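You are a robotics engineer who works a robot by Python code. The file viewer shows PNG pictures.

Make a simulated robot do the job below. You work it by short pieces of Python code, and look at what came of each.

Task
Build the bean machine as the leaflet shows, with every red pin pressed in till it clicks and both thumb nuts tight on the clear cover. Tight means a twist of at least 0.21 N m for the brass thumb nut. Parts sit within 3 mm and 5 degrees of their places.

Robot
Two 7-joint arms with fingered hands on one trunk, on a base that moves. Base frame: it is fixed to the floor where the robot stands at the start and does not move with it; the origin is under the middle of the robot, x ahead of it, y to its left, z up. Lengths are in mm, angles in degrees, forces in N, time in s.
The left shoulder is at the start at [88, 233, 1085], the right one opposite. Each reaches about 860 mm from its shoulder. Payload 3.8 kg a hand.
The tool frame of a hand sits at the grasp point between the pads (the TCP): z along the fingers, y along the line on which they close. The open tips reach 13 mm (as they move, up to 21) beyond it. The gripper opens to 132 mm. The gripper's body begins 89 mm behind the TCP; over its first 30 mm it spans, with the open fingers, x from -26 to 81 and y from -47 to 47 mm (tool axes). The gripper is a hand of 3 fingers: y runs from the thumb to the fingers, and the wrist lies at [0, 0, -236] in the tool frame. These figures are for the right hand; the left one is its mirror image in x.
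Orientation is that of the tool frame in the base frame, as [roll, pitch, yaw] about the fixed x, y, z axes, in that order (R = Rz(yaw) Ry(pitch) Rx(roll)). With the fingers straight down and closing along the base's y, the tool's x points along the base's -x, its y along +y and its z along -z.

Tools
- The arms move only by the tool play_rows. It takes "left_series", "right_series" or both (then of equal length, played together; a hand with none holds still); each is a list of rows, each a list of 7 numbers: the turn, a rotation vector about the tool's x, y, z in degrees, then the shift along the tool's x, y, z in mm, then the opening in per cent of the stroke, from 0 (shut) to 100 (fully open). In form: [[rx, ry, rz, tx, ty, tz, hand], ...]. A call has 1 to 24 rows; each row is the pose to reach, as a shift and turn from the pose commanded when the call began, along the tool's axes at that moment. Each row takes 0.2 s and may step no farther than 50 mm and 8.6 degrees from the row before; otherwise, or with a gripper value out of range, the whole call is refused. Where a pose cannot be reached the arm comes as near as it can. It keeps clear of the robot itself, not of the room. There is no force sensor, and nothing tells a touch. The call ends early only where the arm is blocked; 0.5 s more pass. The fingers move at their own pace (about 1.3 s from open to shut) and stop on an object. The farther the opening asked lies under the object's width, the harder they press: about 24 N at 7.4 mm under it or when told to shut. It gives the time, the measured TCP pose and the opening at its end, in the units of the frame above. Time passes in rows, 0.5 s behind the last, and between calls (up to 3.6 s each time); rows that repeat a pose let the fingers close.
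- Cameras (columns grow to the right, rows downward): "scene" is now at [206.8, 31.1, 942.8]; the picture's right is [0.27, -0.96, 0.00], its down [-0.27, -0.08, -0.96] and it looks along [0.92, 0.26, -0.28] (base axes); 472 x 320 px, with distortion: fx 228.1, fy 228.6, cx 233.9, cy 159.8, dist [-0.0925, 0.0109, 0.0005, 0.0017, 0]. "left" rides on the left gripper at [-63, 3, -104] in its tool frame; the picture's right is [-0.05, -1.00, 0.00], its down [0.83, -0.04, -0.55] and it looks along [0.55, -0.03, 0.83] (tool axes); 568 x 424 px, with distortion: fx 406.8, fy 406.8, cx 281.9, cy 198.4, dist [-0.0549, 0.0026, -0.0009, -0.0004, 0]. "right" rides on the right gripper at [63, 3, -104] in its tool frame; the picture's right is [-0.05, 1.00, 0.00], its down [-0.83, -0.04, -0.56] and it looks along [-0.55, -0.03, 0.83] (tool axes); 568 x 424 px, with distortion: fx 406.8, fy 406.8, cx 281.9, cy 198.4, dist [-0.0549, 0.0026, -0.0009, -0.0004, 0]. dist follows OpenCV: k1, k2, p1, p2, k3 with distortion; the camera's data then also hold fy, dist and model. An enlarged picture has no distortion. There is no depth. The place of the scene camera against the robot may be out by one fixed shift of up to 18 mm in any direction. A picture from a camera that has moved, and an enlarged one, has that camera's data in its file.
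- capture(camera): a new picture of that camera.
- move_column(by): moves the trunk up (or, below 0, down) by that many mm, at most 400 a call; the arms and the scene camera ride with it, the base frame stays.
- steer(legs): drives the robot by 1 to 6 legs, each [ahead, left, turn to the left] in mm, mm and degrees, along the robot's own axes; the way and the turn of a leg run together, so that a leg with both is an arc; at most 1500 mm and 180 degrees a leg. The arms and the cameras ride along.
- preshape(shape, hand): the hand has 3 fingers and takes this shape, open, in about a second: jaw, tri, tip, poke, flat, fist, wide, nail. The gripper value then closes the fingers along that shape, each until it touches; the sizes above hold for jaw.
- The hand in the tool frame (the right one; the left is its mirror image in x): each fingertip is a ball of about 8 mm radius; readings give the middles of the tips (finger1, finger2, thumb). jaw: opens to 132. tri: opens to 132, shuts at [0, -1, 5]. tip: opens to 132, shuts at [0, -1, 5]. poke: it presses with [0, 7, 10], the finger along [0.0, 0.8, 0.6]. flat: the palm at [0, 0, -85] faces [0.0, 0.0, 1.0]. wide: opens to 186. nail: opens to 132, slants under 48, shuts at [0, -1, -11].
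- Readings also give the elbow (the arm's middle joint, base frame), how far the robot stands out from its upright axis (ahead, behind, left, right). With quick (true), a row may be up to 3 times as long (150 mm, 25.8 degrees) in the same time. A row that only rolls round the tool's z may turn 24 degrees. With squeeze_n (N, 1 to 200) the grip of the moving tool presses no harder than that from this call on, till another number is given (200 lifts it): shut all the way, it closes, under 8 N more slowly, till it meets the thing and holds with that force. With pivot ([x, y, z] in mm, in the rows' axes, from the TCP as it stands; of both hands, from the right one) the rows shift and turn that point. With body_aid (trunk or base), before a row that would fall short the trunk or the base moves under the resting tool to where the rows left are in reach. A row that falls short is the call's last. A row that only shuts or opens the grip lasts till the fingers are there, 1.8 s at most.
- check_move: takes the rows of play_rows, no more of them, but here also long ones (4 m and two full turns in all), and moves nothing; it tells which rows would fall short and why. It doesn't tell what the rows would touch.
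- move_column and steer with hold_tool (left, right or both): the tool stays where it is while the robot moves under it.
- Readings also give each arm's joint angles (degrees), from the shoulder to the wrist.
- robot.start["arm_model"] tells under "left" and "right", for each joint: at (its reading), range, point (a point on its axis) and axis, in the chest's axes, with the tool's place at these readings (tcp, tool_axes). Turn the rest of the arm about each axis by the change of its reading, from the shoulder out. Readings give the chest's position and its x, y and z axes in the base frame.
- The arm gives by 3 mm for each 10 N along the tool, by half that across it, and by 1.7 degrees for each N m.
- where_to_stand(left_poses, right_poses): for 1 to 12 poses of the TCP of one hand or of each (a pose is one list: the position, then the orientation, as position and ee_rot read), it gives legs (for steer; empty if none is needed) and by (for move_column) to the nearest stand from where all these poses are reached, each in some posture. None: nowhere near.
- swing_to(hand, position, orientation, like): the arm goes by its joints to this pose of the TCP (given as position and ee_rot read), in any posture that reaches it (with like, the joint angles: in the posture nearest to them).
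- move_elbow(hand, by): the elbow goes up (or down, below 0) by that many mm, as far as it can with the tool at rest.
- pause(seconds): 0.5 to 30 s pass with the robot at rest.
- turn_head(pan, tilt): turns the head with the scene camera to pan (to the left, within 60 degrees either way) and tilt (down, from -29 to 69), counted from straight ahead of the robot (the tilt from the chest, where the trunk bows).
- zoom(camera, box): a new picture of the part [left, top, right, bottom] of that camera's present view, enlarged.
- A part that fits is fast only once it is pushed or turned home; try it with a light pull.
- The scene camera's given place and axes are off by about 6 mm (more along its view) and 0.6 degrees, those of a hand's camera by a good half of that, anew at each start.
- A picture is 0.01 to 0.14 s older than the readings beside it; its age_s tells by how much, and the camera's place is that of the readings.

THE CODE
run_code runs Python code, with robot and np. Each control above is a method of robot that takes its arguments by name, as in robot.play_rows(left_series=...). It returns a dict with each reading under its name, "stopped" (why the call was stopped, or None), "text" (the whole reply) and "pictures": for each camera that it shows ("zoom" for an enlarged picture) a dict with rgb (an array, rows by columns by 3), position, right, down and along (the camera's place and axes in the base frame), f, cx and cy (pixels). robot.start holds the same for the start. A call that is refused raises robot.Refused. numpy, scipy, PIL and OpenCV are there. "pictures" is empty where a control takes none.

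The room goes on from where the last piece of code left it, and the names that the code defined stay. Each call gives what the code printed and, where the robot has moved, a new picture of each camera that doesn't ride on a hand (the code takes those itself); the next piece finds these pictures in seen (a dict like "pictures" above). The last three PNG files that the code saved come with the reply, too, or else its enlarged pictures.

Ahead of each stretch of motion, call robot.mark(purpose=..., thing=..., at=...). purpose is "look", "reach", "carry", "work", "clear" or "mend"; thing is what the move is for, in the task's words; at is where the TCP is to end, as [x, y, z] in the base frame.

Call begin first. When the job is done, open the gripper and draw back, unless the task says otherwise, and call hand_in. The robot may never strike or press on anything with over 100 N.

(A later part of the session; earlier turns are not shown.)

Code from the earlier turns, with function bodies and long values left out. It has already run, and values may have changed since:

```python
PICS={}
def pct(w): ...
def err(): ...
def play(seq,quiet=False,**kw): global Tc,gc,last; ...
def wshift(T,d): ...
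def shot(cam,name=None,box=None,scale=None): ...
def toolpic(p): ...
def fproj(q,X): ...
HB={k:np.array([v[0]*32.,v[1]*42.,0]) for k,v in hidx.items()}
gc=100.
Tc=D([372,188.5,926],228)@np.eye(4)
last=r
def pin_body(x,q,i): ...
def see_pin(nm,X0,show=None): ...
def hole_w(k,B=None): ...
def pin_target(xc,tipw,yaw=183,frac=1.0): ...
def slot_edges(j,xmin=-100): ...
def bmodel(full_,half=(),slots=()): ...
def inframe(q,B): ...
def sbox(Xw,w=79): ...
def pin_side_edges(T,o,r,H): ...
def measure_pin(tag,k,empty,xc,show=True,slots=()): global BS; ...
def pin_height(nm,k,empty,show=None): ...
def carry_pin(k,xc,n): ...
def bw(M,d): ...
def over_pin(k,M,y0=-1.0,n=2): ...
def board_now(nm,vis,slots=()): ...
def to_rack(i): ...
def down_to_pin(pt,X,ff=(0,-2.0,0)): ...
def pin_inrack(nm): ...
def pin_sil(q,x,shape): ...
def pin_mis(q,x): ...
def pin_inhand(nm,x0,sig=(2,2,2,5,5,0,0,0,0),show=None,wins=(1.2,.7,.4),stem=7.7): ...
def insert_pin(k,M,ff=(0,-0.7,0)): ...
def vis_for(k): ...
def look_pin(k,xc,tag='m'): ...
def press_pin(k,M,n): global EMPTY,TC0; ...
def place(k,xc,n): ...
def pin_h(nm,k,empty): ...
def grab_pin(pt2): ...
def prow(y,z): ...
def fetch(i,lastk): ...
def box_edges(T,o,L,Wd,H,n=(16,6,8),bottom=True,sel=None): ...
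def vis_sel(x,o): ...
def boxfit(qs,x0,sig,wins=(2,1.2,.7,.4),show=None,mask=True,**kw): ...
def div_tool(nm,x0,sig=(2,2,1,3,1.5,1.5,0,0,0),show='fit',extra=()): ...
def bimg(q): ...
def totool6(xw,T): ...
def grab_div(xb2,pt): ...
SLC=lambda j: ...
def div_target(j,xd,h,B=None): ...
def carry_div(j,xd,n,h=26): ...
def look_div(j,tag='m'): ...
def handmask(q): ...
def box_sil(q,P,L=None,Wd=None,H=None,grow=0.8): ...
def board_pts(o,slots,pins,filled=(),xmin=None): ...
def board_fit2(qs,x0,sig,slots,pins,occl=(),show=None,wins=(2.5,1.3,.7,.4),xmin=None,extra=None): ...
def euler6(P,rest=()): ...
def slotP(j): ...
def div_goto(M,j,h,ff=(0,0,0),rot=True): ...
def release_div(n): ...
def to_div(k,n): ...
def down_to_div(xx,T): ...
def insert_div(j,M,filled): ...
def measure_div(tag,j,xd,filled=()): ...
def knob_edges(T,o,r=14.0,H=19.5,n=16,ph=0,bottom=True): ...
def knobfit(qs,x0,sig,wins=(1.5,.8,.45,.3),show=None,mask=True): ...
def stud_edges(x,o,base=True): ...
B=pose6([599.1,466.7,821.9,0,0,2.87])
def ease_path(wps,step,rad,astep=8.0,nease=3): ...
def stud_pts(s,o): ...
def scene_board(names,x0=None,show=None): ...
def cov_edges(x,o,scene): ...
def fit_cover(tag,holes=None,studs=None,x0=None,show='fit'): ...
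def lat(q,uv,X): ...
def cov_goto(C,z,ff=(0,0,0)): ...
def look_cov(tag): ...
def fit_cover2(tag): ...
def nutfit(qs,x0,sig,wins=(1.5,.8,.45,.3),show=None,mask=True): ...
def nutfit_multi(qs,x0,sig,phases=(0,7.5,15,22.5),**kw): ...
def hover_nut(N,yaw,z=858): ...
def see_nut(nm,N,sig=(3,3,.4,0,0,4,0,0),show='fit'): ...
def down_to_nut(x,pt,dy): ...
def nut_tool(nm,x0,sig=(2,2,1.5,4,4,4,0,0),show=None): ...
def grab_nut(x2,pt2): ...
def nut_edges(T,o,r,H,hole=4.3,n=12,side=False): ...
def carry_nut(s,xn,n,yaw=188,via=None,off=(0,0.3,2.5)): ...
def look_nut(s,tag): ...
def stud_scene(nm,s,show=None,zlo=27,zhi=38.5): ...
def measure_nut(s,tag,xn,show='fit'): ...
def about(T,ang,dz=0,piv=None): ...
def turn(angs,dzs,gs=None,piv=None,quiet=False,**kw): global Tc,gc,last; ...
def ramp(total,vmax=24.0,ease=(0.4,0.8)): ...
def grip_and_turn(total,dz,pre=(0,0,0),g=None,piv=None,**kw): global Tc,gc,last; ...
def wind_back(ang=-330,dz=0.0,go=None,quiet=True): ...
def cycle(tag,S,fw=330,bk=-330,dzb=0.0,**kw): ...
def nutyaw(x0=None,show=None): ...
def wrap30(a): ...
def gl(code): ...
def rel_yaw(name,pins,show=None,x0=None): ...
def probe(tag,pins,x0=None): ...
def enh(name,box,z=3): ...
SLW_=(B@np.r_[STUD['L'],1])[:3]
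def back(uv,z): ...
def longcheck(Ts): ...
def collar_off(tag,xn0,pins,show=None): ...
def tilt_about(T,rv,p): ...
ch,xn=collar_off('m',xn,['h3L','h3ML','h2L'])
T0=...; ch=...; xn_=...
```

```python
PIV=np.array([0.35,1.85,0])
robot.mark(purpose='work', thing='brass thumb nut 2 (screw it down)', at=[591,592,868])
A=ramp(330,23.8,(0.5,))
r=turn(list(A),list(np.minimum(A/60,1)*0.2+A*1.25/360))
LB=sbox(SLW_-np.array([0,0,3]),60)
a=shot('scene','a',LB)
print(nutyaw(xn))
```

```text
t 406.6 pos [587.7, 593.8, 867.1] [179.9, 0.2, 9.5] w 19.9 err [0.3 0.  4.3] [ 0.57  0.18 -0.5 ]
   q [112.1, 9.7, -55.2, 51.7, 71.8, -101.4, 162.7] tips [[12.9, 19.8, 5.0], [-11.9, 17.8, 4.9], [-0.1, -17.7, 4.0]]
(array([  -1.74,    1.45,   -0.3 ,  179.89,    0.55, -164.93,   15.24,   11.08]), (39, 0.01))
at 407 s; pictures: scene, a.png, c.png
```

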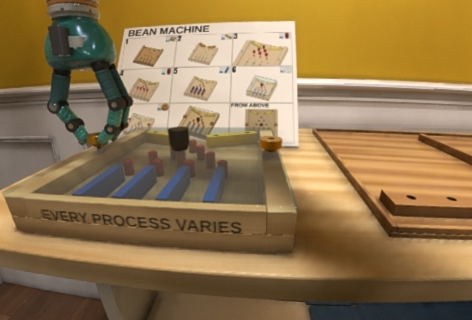

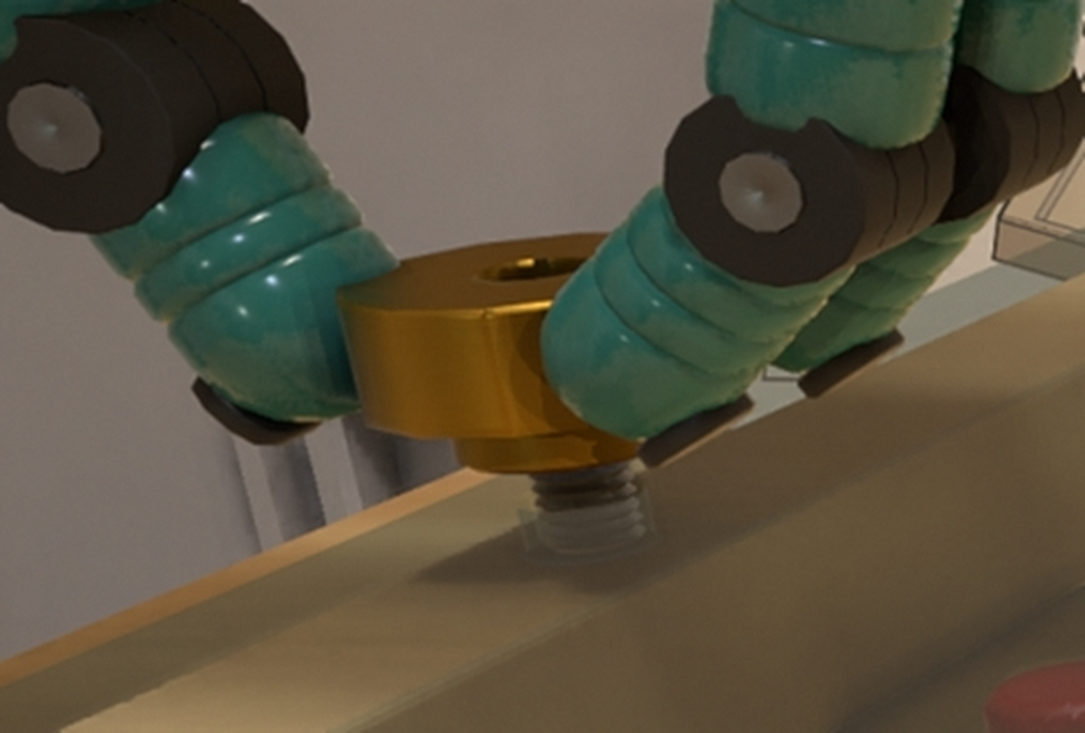

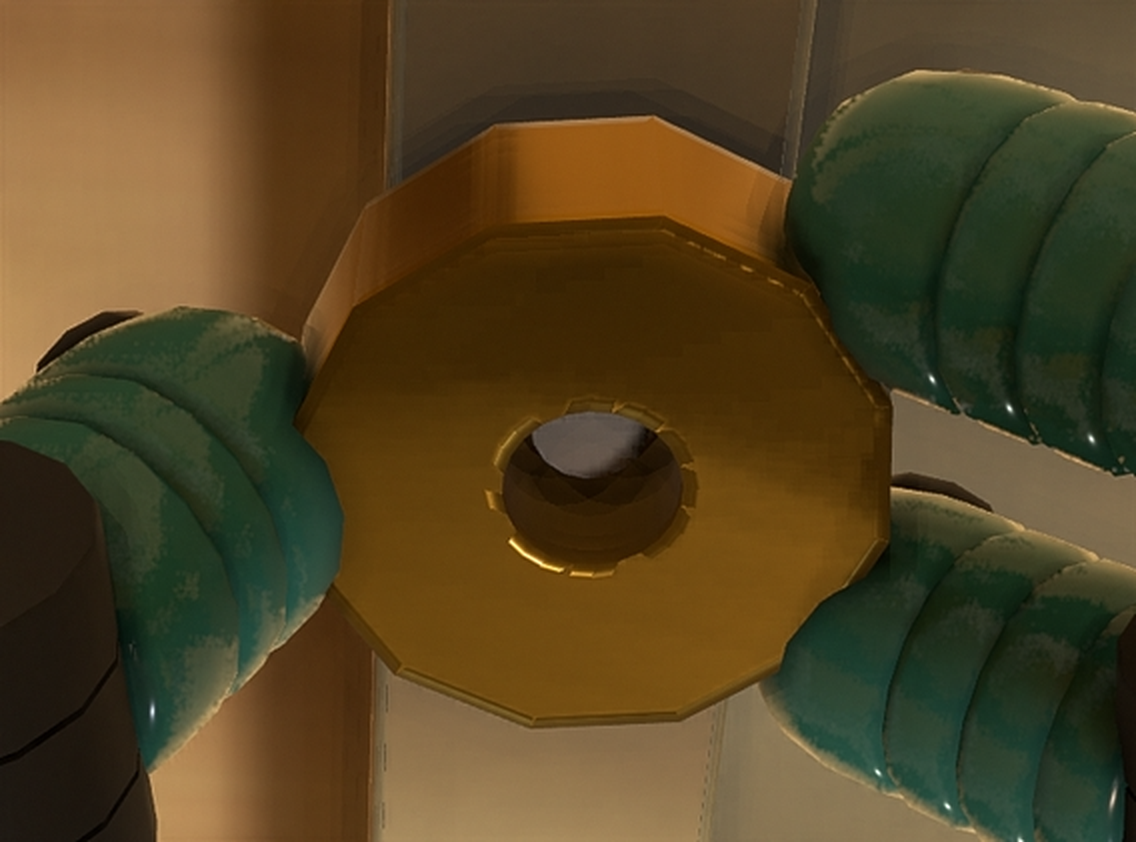

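```python
def cycle2(tag,fw=330,bk=-330,g=None,**kw):
    robot.mark(purpose='work', thing=f'{tag} (new grip and screw it down)', at=[float(v) for v in Tc[:3,3].round()])
    wind_back(bk,0.0)
    x,inf=nutyaw(xn)
    d=np.array([x[0]+2.0,x[1]-1.4,x[2]-0.3]); d=np.sign(d)*np.maximum(np.abs(d)-0.3,0); d=np.clip(d,-1.2,1.2)
    print('open: nut in tool',x[:6].round(2),inf,'corr',d.round(2),'TCP',last['right_position'],'q7',last['right_joint angles'][6])
    assert np.abs(np.array(x[:3])-[-2,1.4,0.3]).max()<3.5
    r=grip_and_turn(fw,1.25*fw/360,d,g=g,**kw)
    x,inf=nutyaw(xn); print('   after: nut in tool',x[:6].round(2),inf)
    return x
for k in range(3):
    x=cycle2('brass thumb nut 2')
    a=shot('scene',f'a{k}',LB)
```

```text
open: nut in tool [  -1.09    1.76   -0.68  180.08    1.   -164.5 ] (59, 0.015) corr [ 0.61  0.06 -0.68] TCP [588.8, 594.2, 867.4] q7 -166.4
t 415.6 pos [588.1, 593.0, 865.8] [179.8, -0.1, 9.7] w 22.9 err [ 0.1 -0.5  3.5] [ 0.52 -0.13 -0.3 ]
   q [111.9, 9.8, -55.8, 51.9, 71.9, -100.8, 162.7] tips [[11.9, 18.3, 4.9], [-11.2, 18.6, 5.2], [-0.4, -19.1, 2.7]]
   after: nut in tool [  -2.3     1.38   -0.47  179.87    1.19 -167.95] (37, 0.015)
open: nut in tool [  -2.33    1.57   -0.46  180.04    0.93 -167.96] (57, 0.012) corr [-0.03  0.   -0.46] TCP [589.9, 593.2, 866.7] q7 -166.1
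t 424.2 pos [589.0, 594.2, 865.1] [179.7, 0.1, 9.5] w 23.0 err [1.1 0.7 3.5] [ 0.39  0.04 -0.5 ]
   q [112.2, 9.7, -56.2, 51.4, 72.5, -100.6, 162.7] tips [[12.3, 18.0, 4.7], [-11.9, 19.3, 4.9], [-0.2, -19.6, 3.0]]
   after: nut in tool [  -2.77    1.35    0.44  179.95    0.32 -172.14] (39, 0.029)
open: nut in tool [  -2.22    2.      0.49  180.01    0.63 -172.16] (58, 0.013) corr [-0.   0.3  0. ] TCP [588.8, 593.6, 866.7] q7 -166.8
t 432.9 pos [588.1, 592.0, 865.1] [180.0, 0.0, 9.5] w 23.6 err [ 0.3 -1.2  4.6] [ 0.7 -0.  -0.5]
   q [111.7, 10.0, -55.6, 52.3, 71.9, -100.9, 162.9] tips [[11.6, 19.3, 4.9], [-11.8, 18.4, 4.9], [1.1, -20.0, 2.9]]
   after: nut in tool [  -2.21    0.86    0.51  180.23    0.5  -172.25] (40, 0.021)
at 433 s; pictures: scene, a1.png, c.png, a2.png
```

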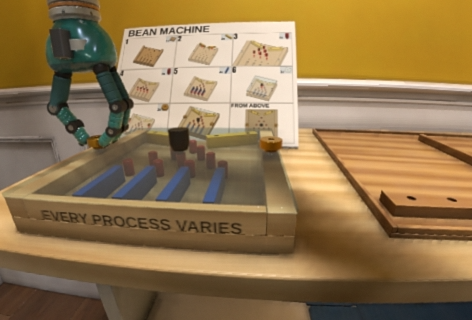

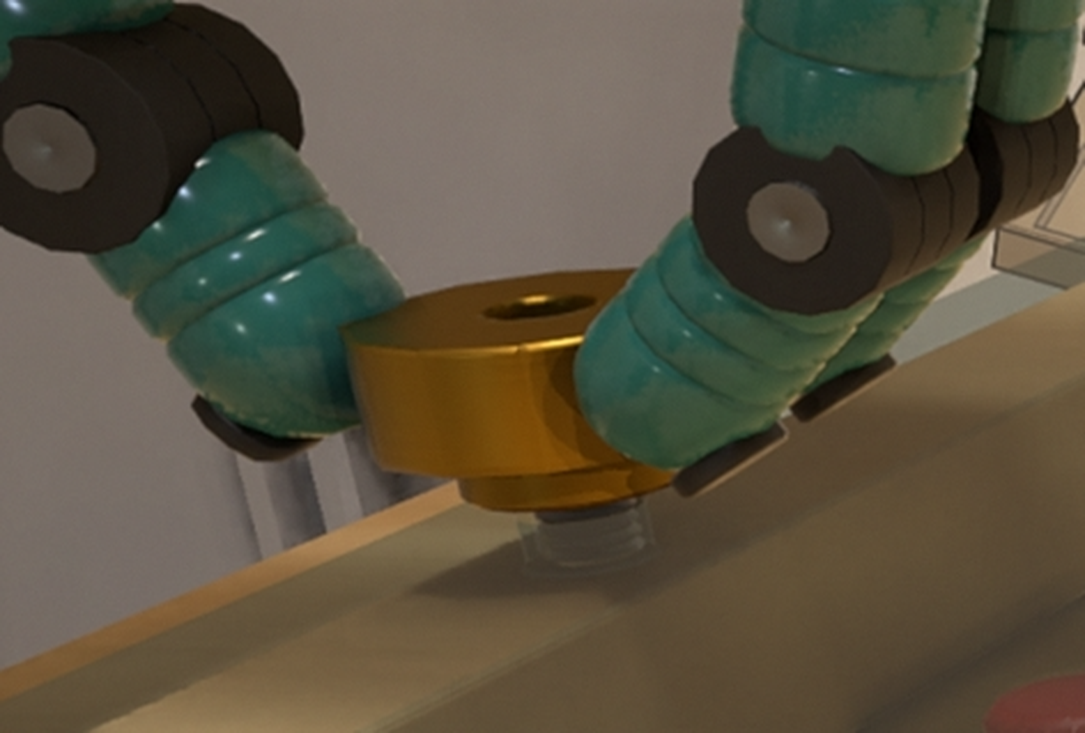

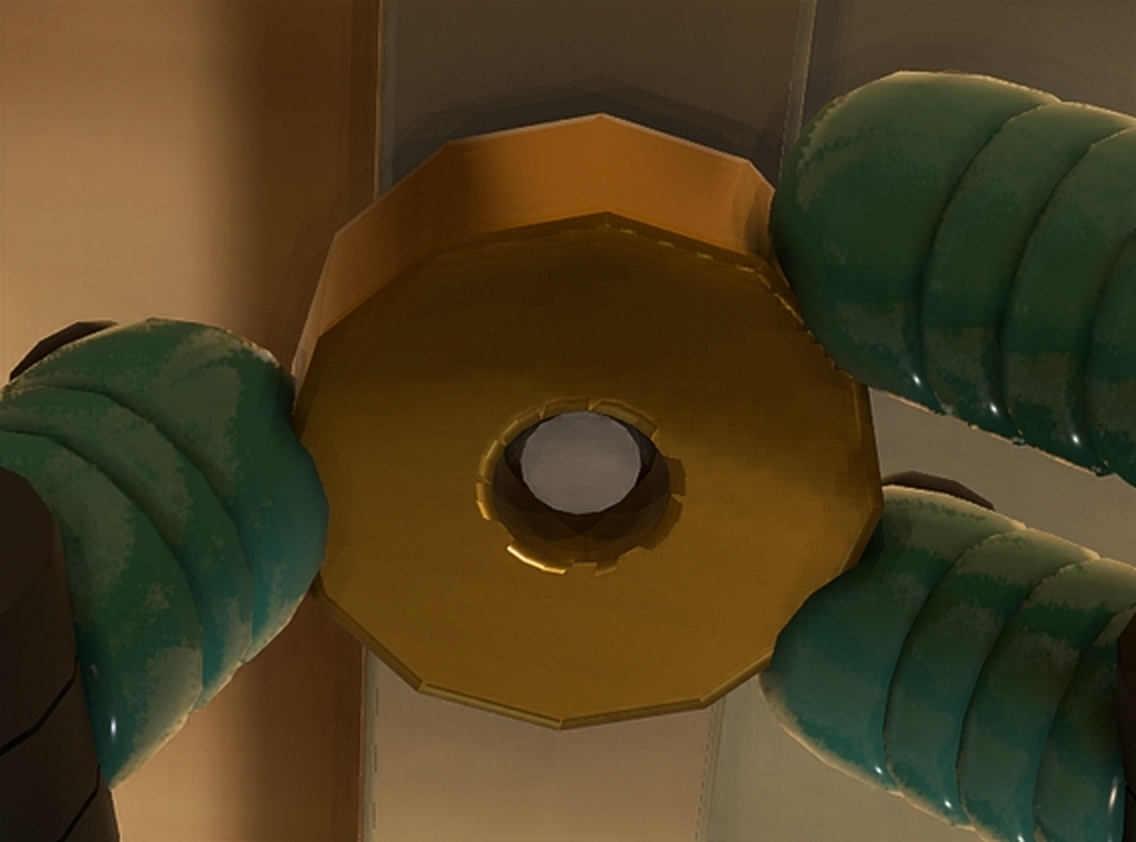

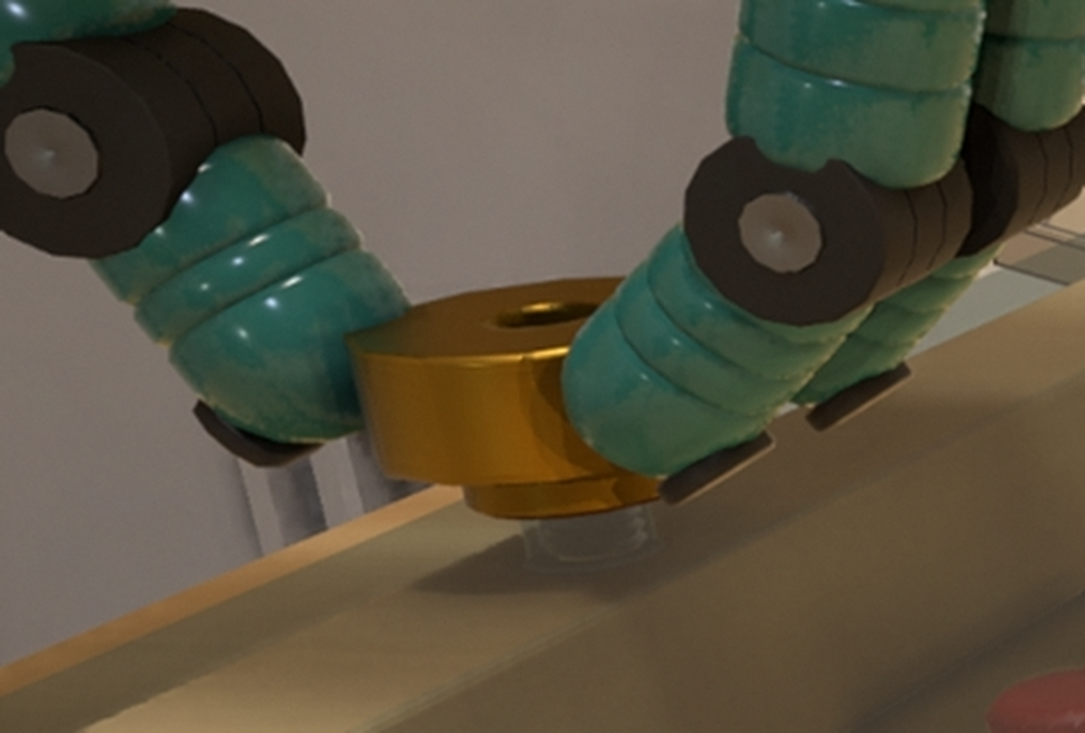

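```python
x=cycle2('brass thumb nut 2',fw=115,bk=-277.5,g=0,squeeze_n=200)
def vis_pins(name='f2'):
    qt=toolpic(PICS[name]); out=[]
    for k,v in HB.items():
        Xt=(np.linalg.inv(Tc)@B@np.r_[v[:2],10,1])[:3]
        u,v_=np.array(fproj(qt,Xt[None])).reshape(-1)[:2]
        if 0<u<568 and 0<v_<424: out.append(k)
    return out
shot('right','f2'); print(vis_pins())
print(rel_yaw('f2',vis_pins(),show='fit'))
a=shot('scene','a',LB)
```

```text
open: nut in tool [  -2.27    0.69    0.42  180.1     0.53 -165.13] (60, 0.009) corr [-0.   -0.41  0.  ] TCP [590.7, 592.1, 864.5] q7 -113.6
t 439.2 pos [588.6, 587.7, 863.7] [-179.8, 0.1, 172.0] w 23.2 err [-0.4 -2.   3.6] [ 0.49 -0.08 -0.5 ]
   q [114.8, 12.8, -64.1, 53.6, 80.6, -96.7, 2.1] tips [[11.6, 19.1, 5.0], [-12.6, 17.3, 3.5], [-0.3, -17.9, 2.7]]
   after: nut in tool [  -2.37    1.55    0.09  180.64    0.63 -163.46] (36, 0.02)
['h0', 'h1L', 'h2L', 'h3L']
(array([ 0.43, -0.19, -0.4 ]), array([ 0.16, -0.92,  3.56]), array([0.37, 0.4 , 0.54, 0.37, 0.26, 0.2 ]), (70, 0.05))
at 439 s; pictures: scene, f2.png, fit.png, a.png
```

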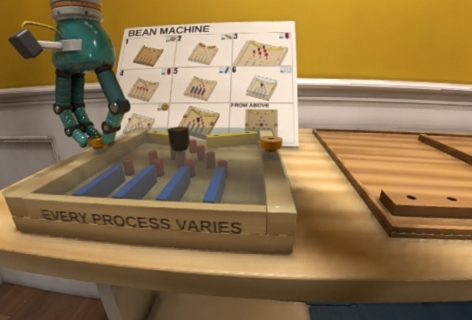

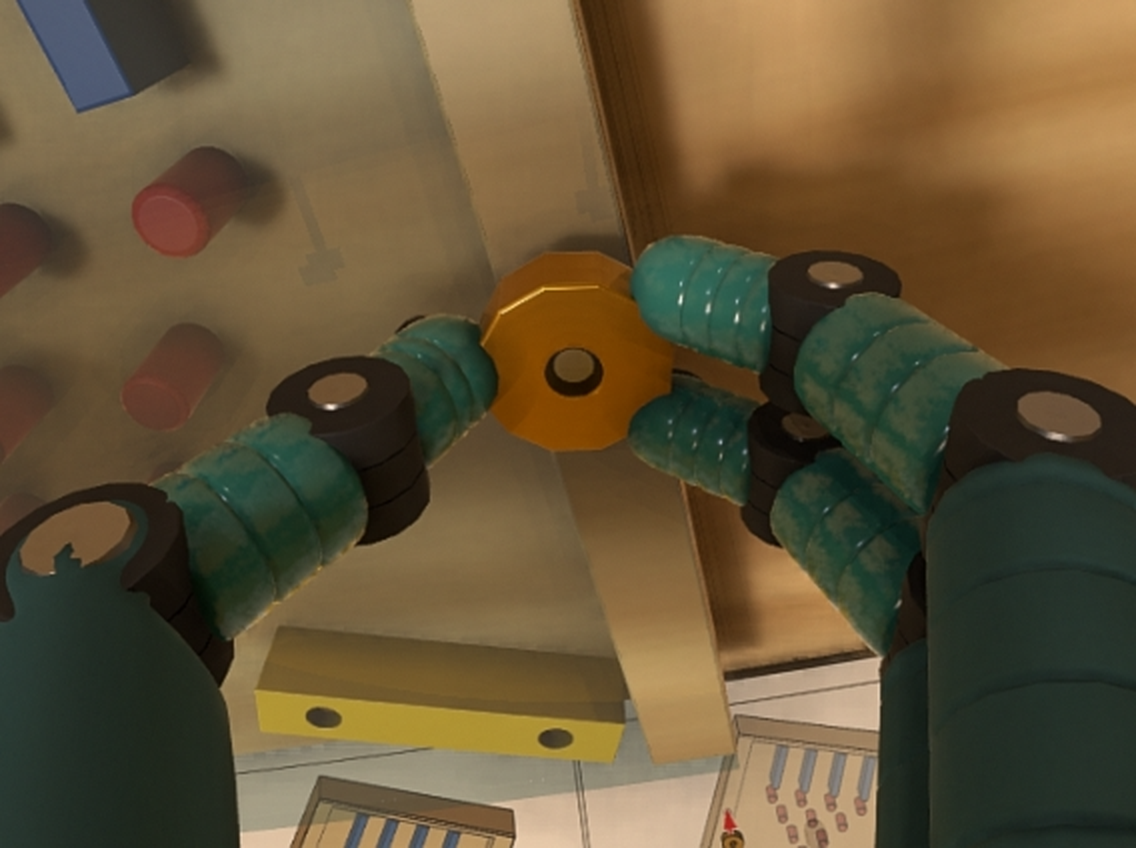

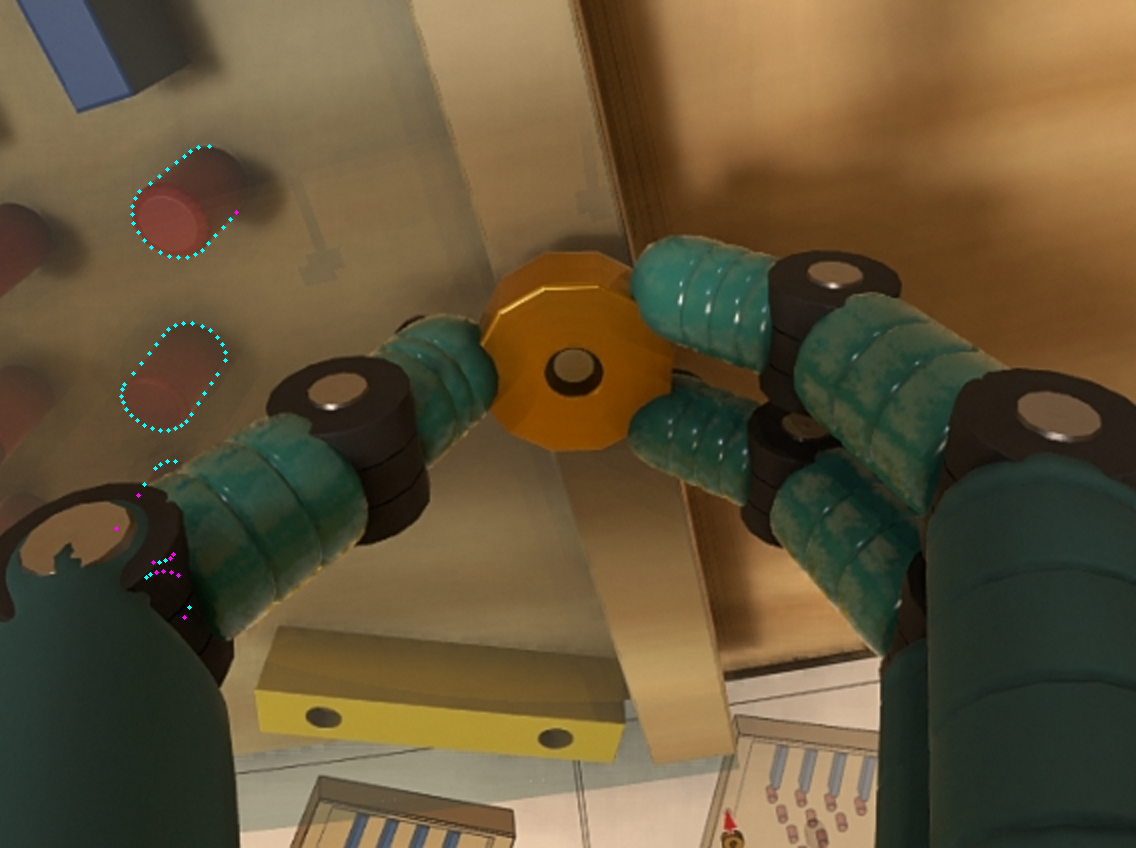

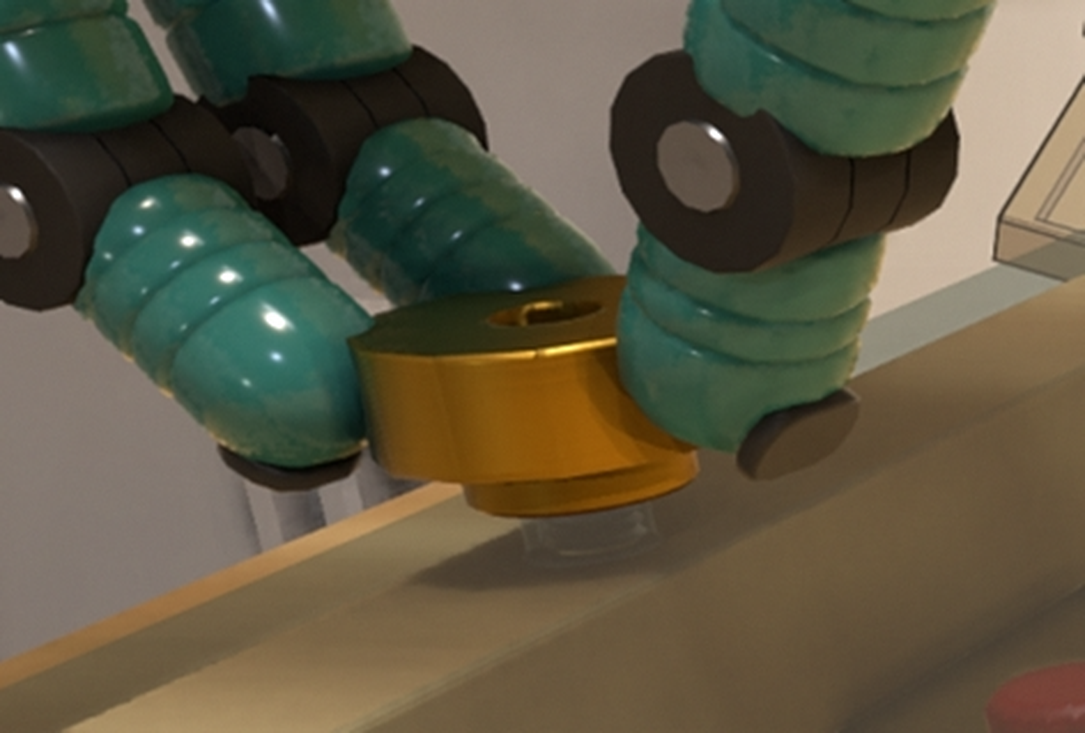

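```python
robot.mark(purpose='work', thing='brass thumb nut 2 (tighten)', at=[589,589,864])
TL2=[]
def probe2(tag):
    shot('right','f2'); pins=[k for k in vis_pins() if k in ('h3L','h2L','h3ML','h1L','h0','h2M')]
    try: rv,dp,sd,inf=rel_yaw('f2',pins)
    except Exception as e: rv,dp,sd,inf=np.zeros(3)*np.nan,np.zeros(3),np.zeros(6),(0,0)
    x,infn=nutyaw(xn); cy=euler6(Tc)[5]; e=err()
    TL2.append((tag,cy,rv[2],e[1][2],x))
    print(f"{tag}: cmd yaw {cy:.1f} cam lag {rv[2]:+.2f}±{sd[5]:.2f} read lag {e[1][2]:+.2f} q7+yaw {last['right_joint angles'][6]+cy:.1f} | in-hand {x[:3].round(2)} {x[5]%30:.2f} | nut yaw {(cy+e[1][2]-x[5])%30:.2f} | dp {dp.round(1)} err {e[0].round(1)} w {last['right_grip_width']} n {inf[0]},{infn[0]}")
    return x,e[1][2],rv[2]
xp,l0,c0=probe2('0')
tot=0
for k in range(5):
    r=turn([11,24],[0.03,0.06],quiet=True); tot+=24
    x,l,c_=probe2(str(tot))
    slip=wrap30(x[5]-xp[5]); xp=x
    if l-l0>0.35 or abs(slip)>4: break
a=shot('scene','a',LB)
```

```text
0: cmd yaw 172.5 cam lag -0.43±0.21 read lag -0.50 q7+yaw 174.6 | in-hand [-2.36  1.49 -0.13] 15.82 | nut yaw 6.18 | dp [ 0.2 -0.9  3.6] err [-0.4 -2.   3.6] w 23.2 n 69,36
24: cmd yaw 148.5 cam lag -0.41±0.12 read lag -0.40 q7+yaw 174.4 | in-hand [-2.56  1.64  0.24] 16.39 | nut yaw 11.71 | dp [ 0.7 -0.2  3.9] err [ 0.1 -0.9  3.2] w 23.2 n 105,36
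48: cmd yaw 124.5 cam lag -0.47±0.18 read lag -0.40 q7+yaw 174.6 | in-hand [-2.49  1.65  0.33] 15.95 | nut yaw 18.15 | dp [ 1.7 -0.3  2.9] err [-1.2 -0.   4.2] w 23.2 n 105,35
72: cmd yaw 100.5 cam lag +0.02±0.18 read lag -0.00 q7+yaw 173.7 | in-hand [-2.43  1.62  0.18] 13.25 | nut yaw 27.25 | dp [2.2 0.4 3.5] err [0.1 0.5 4.9] w 23.2 n 107,37
at 442 s; pictures: scene, f2.png, c.png, a.png
```

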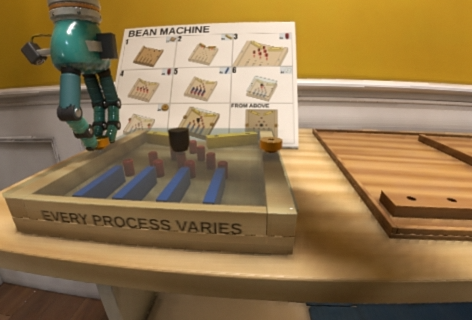

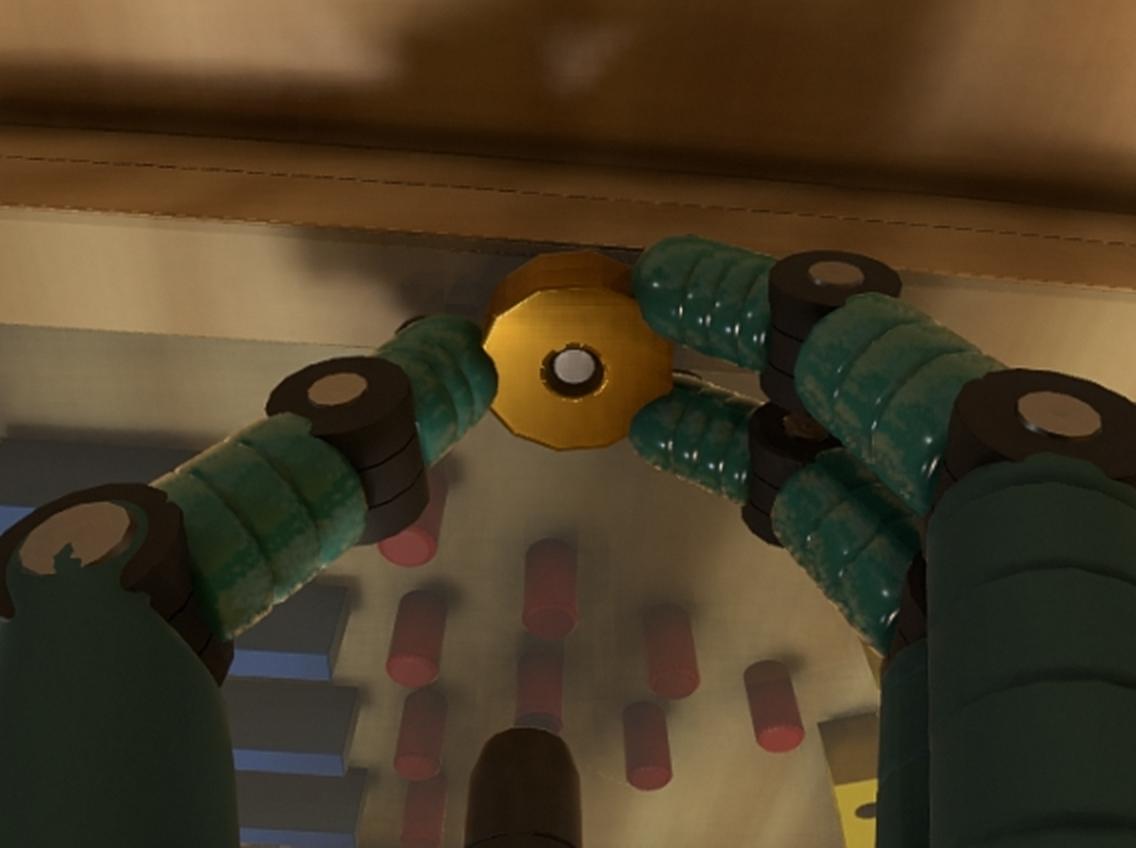

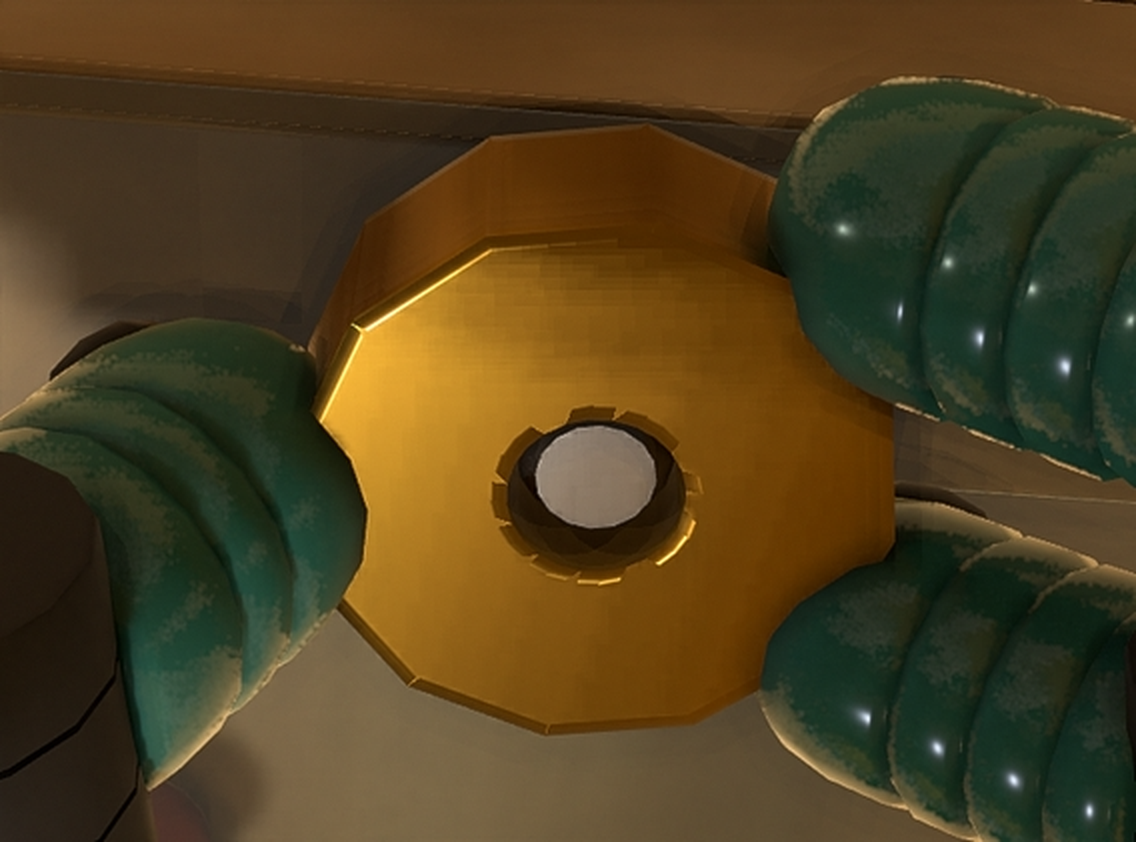

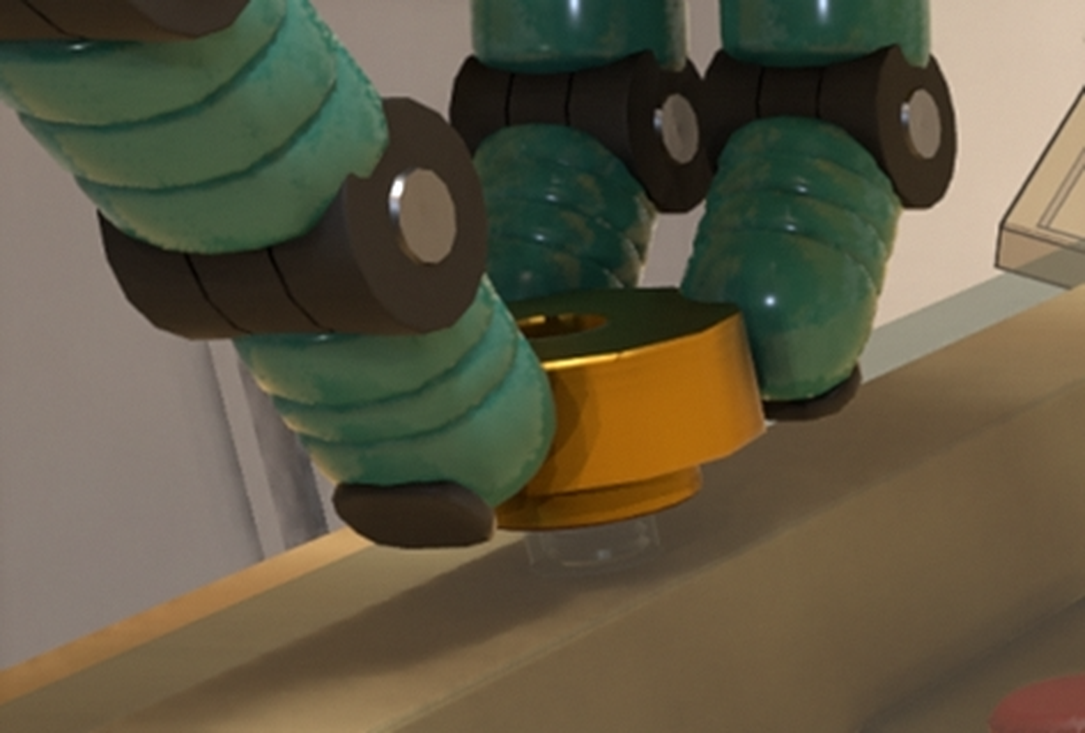

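```python
r=turn([8,18],[0,0],quiet=True)
x,l,c_=probe2('90')
a=shot('scene','a',LB)
```

```text
90: cmd yaw 82.5 cam lag +0.17±0.21 read lag +0.10 q7+yaw 173.7 | in-hand [-2.14  1.63  1.19] 6.95 | nut yaw 15.65 | dp [ 2.7 -0.4  4.1] err [ 0.1 -0.3  5. ] w 23.1 n 65,38
at 442 s; pictures: scene, f2.png, c.png, a.png
```

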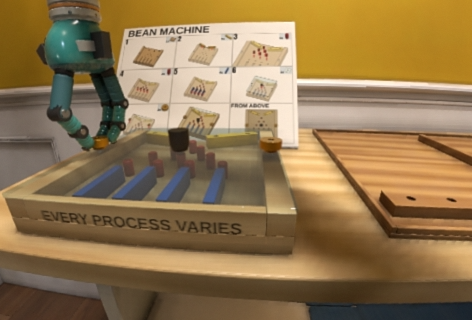

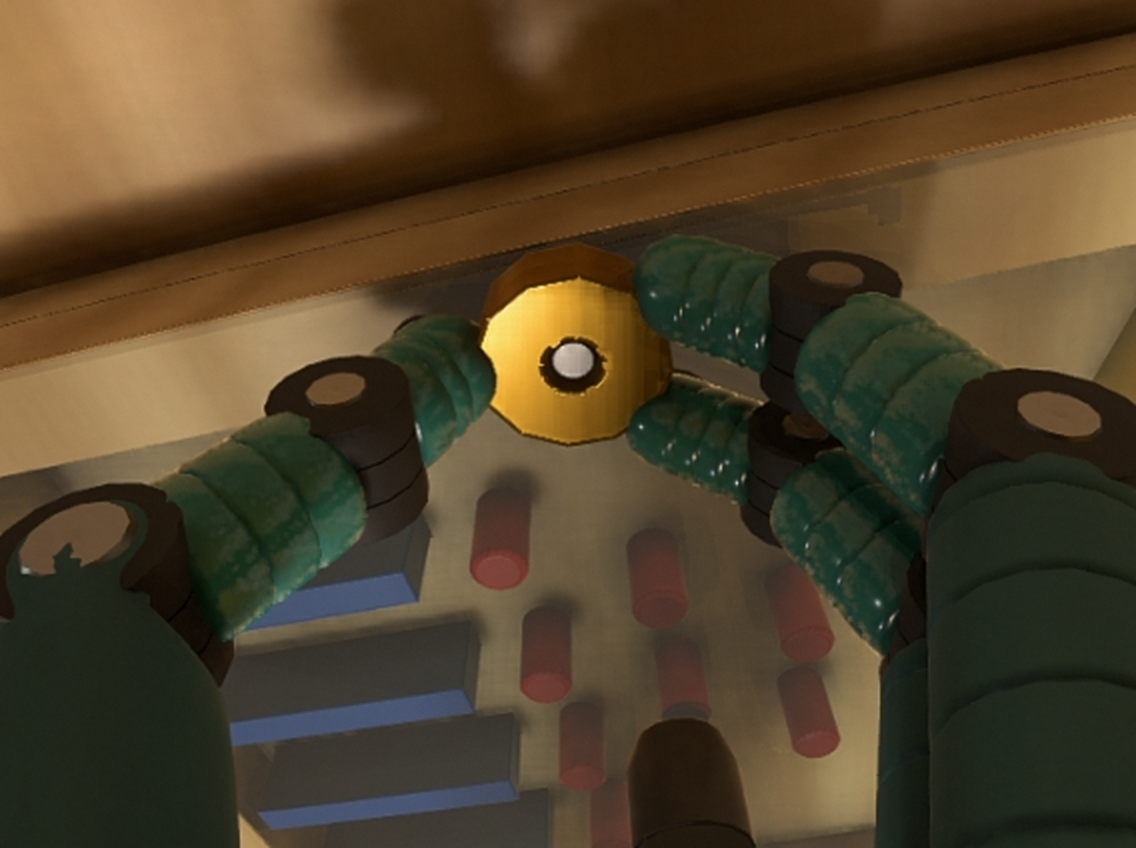

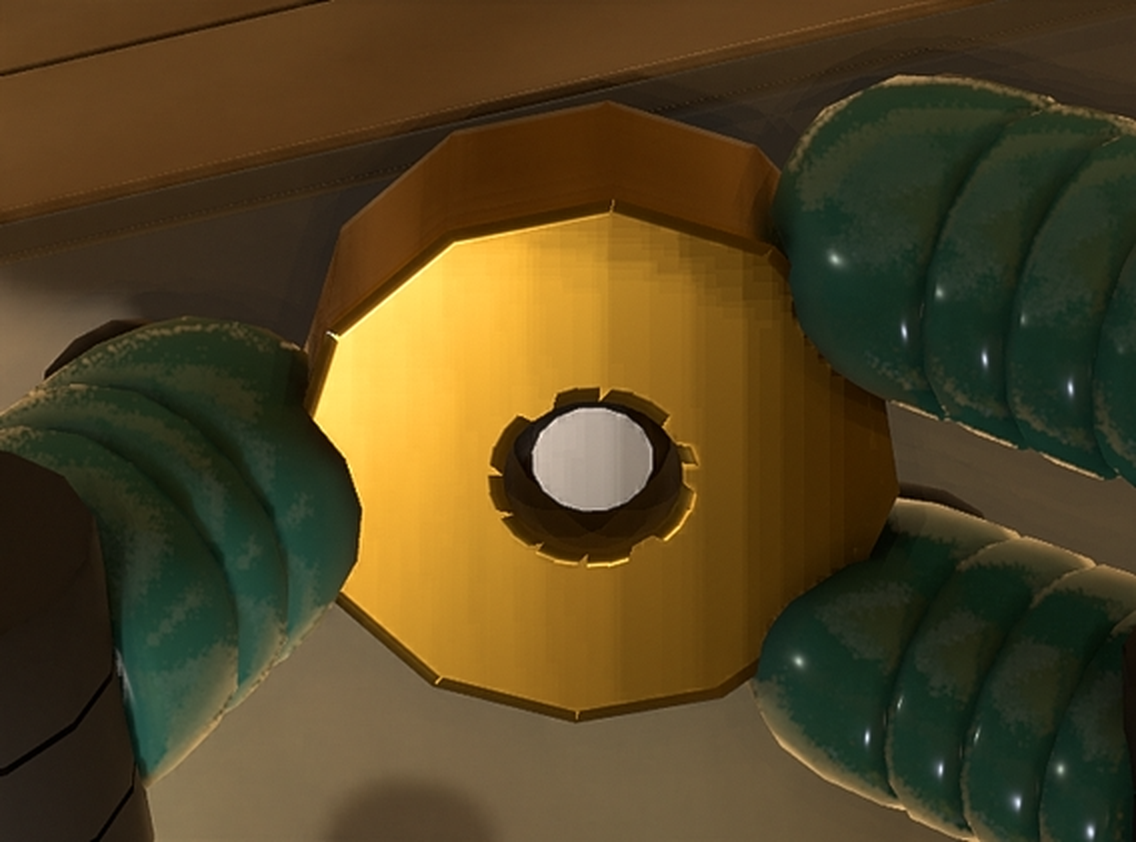

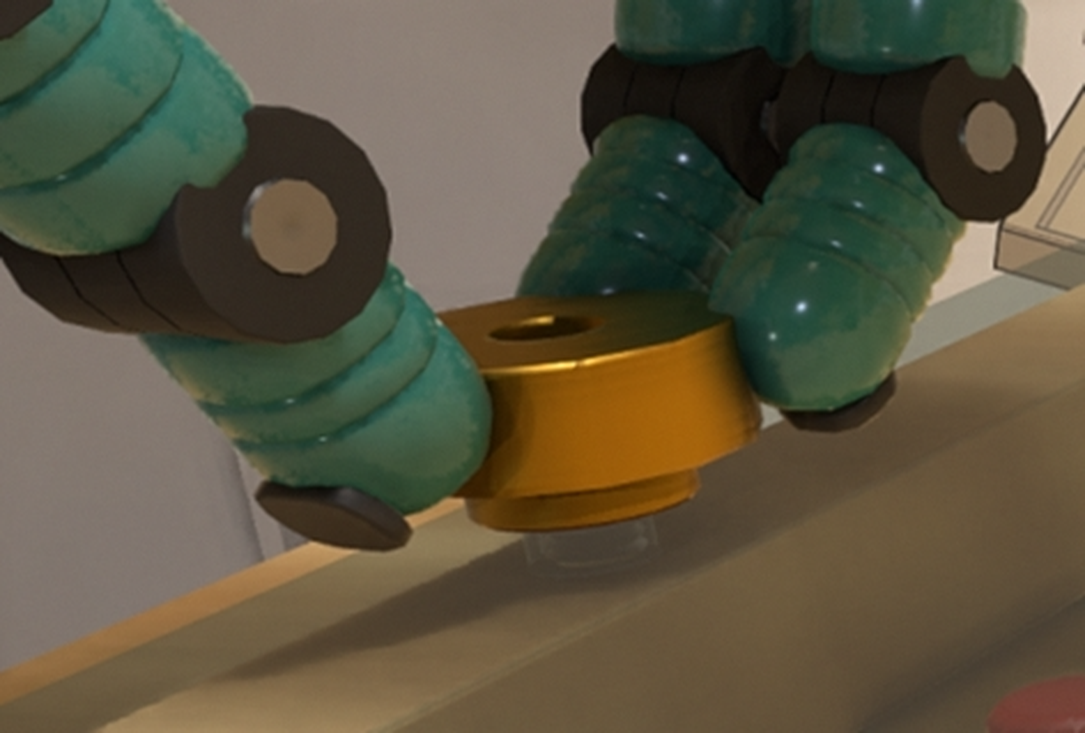

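```python
r=turn([6,12],[0,0],quiet=True)
x,l,c_=probe2('102')
PICS['ld']=PICS['f2']
robot.mark(purpose='clear', thing='brass thumb nut 2', at=[560,560,960])
r=turn([0],[0],[pct(40)],quiet=True)
x,l,c_=probe2('free')
a=shot('scene','a',LB)
```

```text
102: cmd yaw 70.5 cam lag +0.43±0.23 read lag +0.30 q7+yaw 173.3 | in-hand [-1.34  1.71  1.37] 2.01 | nut yaw 8.78 | dp [ 2.6 -1.8  3.8] err [-1.  -2.2  4.2] w 23.1 n 61,33
free: cmd yaw 70.5 cam lag -0.33±0.26 read lag -0.20 q7+yaw 173.7 | in-hand [-3.33  0.9   0.6 ] 27.96 | nut yaw 12.34 | dp [3.6 0.1 4. ] err [-0.2  0.4  4.3] w 40.5 n 57,48
at 444 s; pictures: scene, f2.png, c.png, a.png
```

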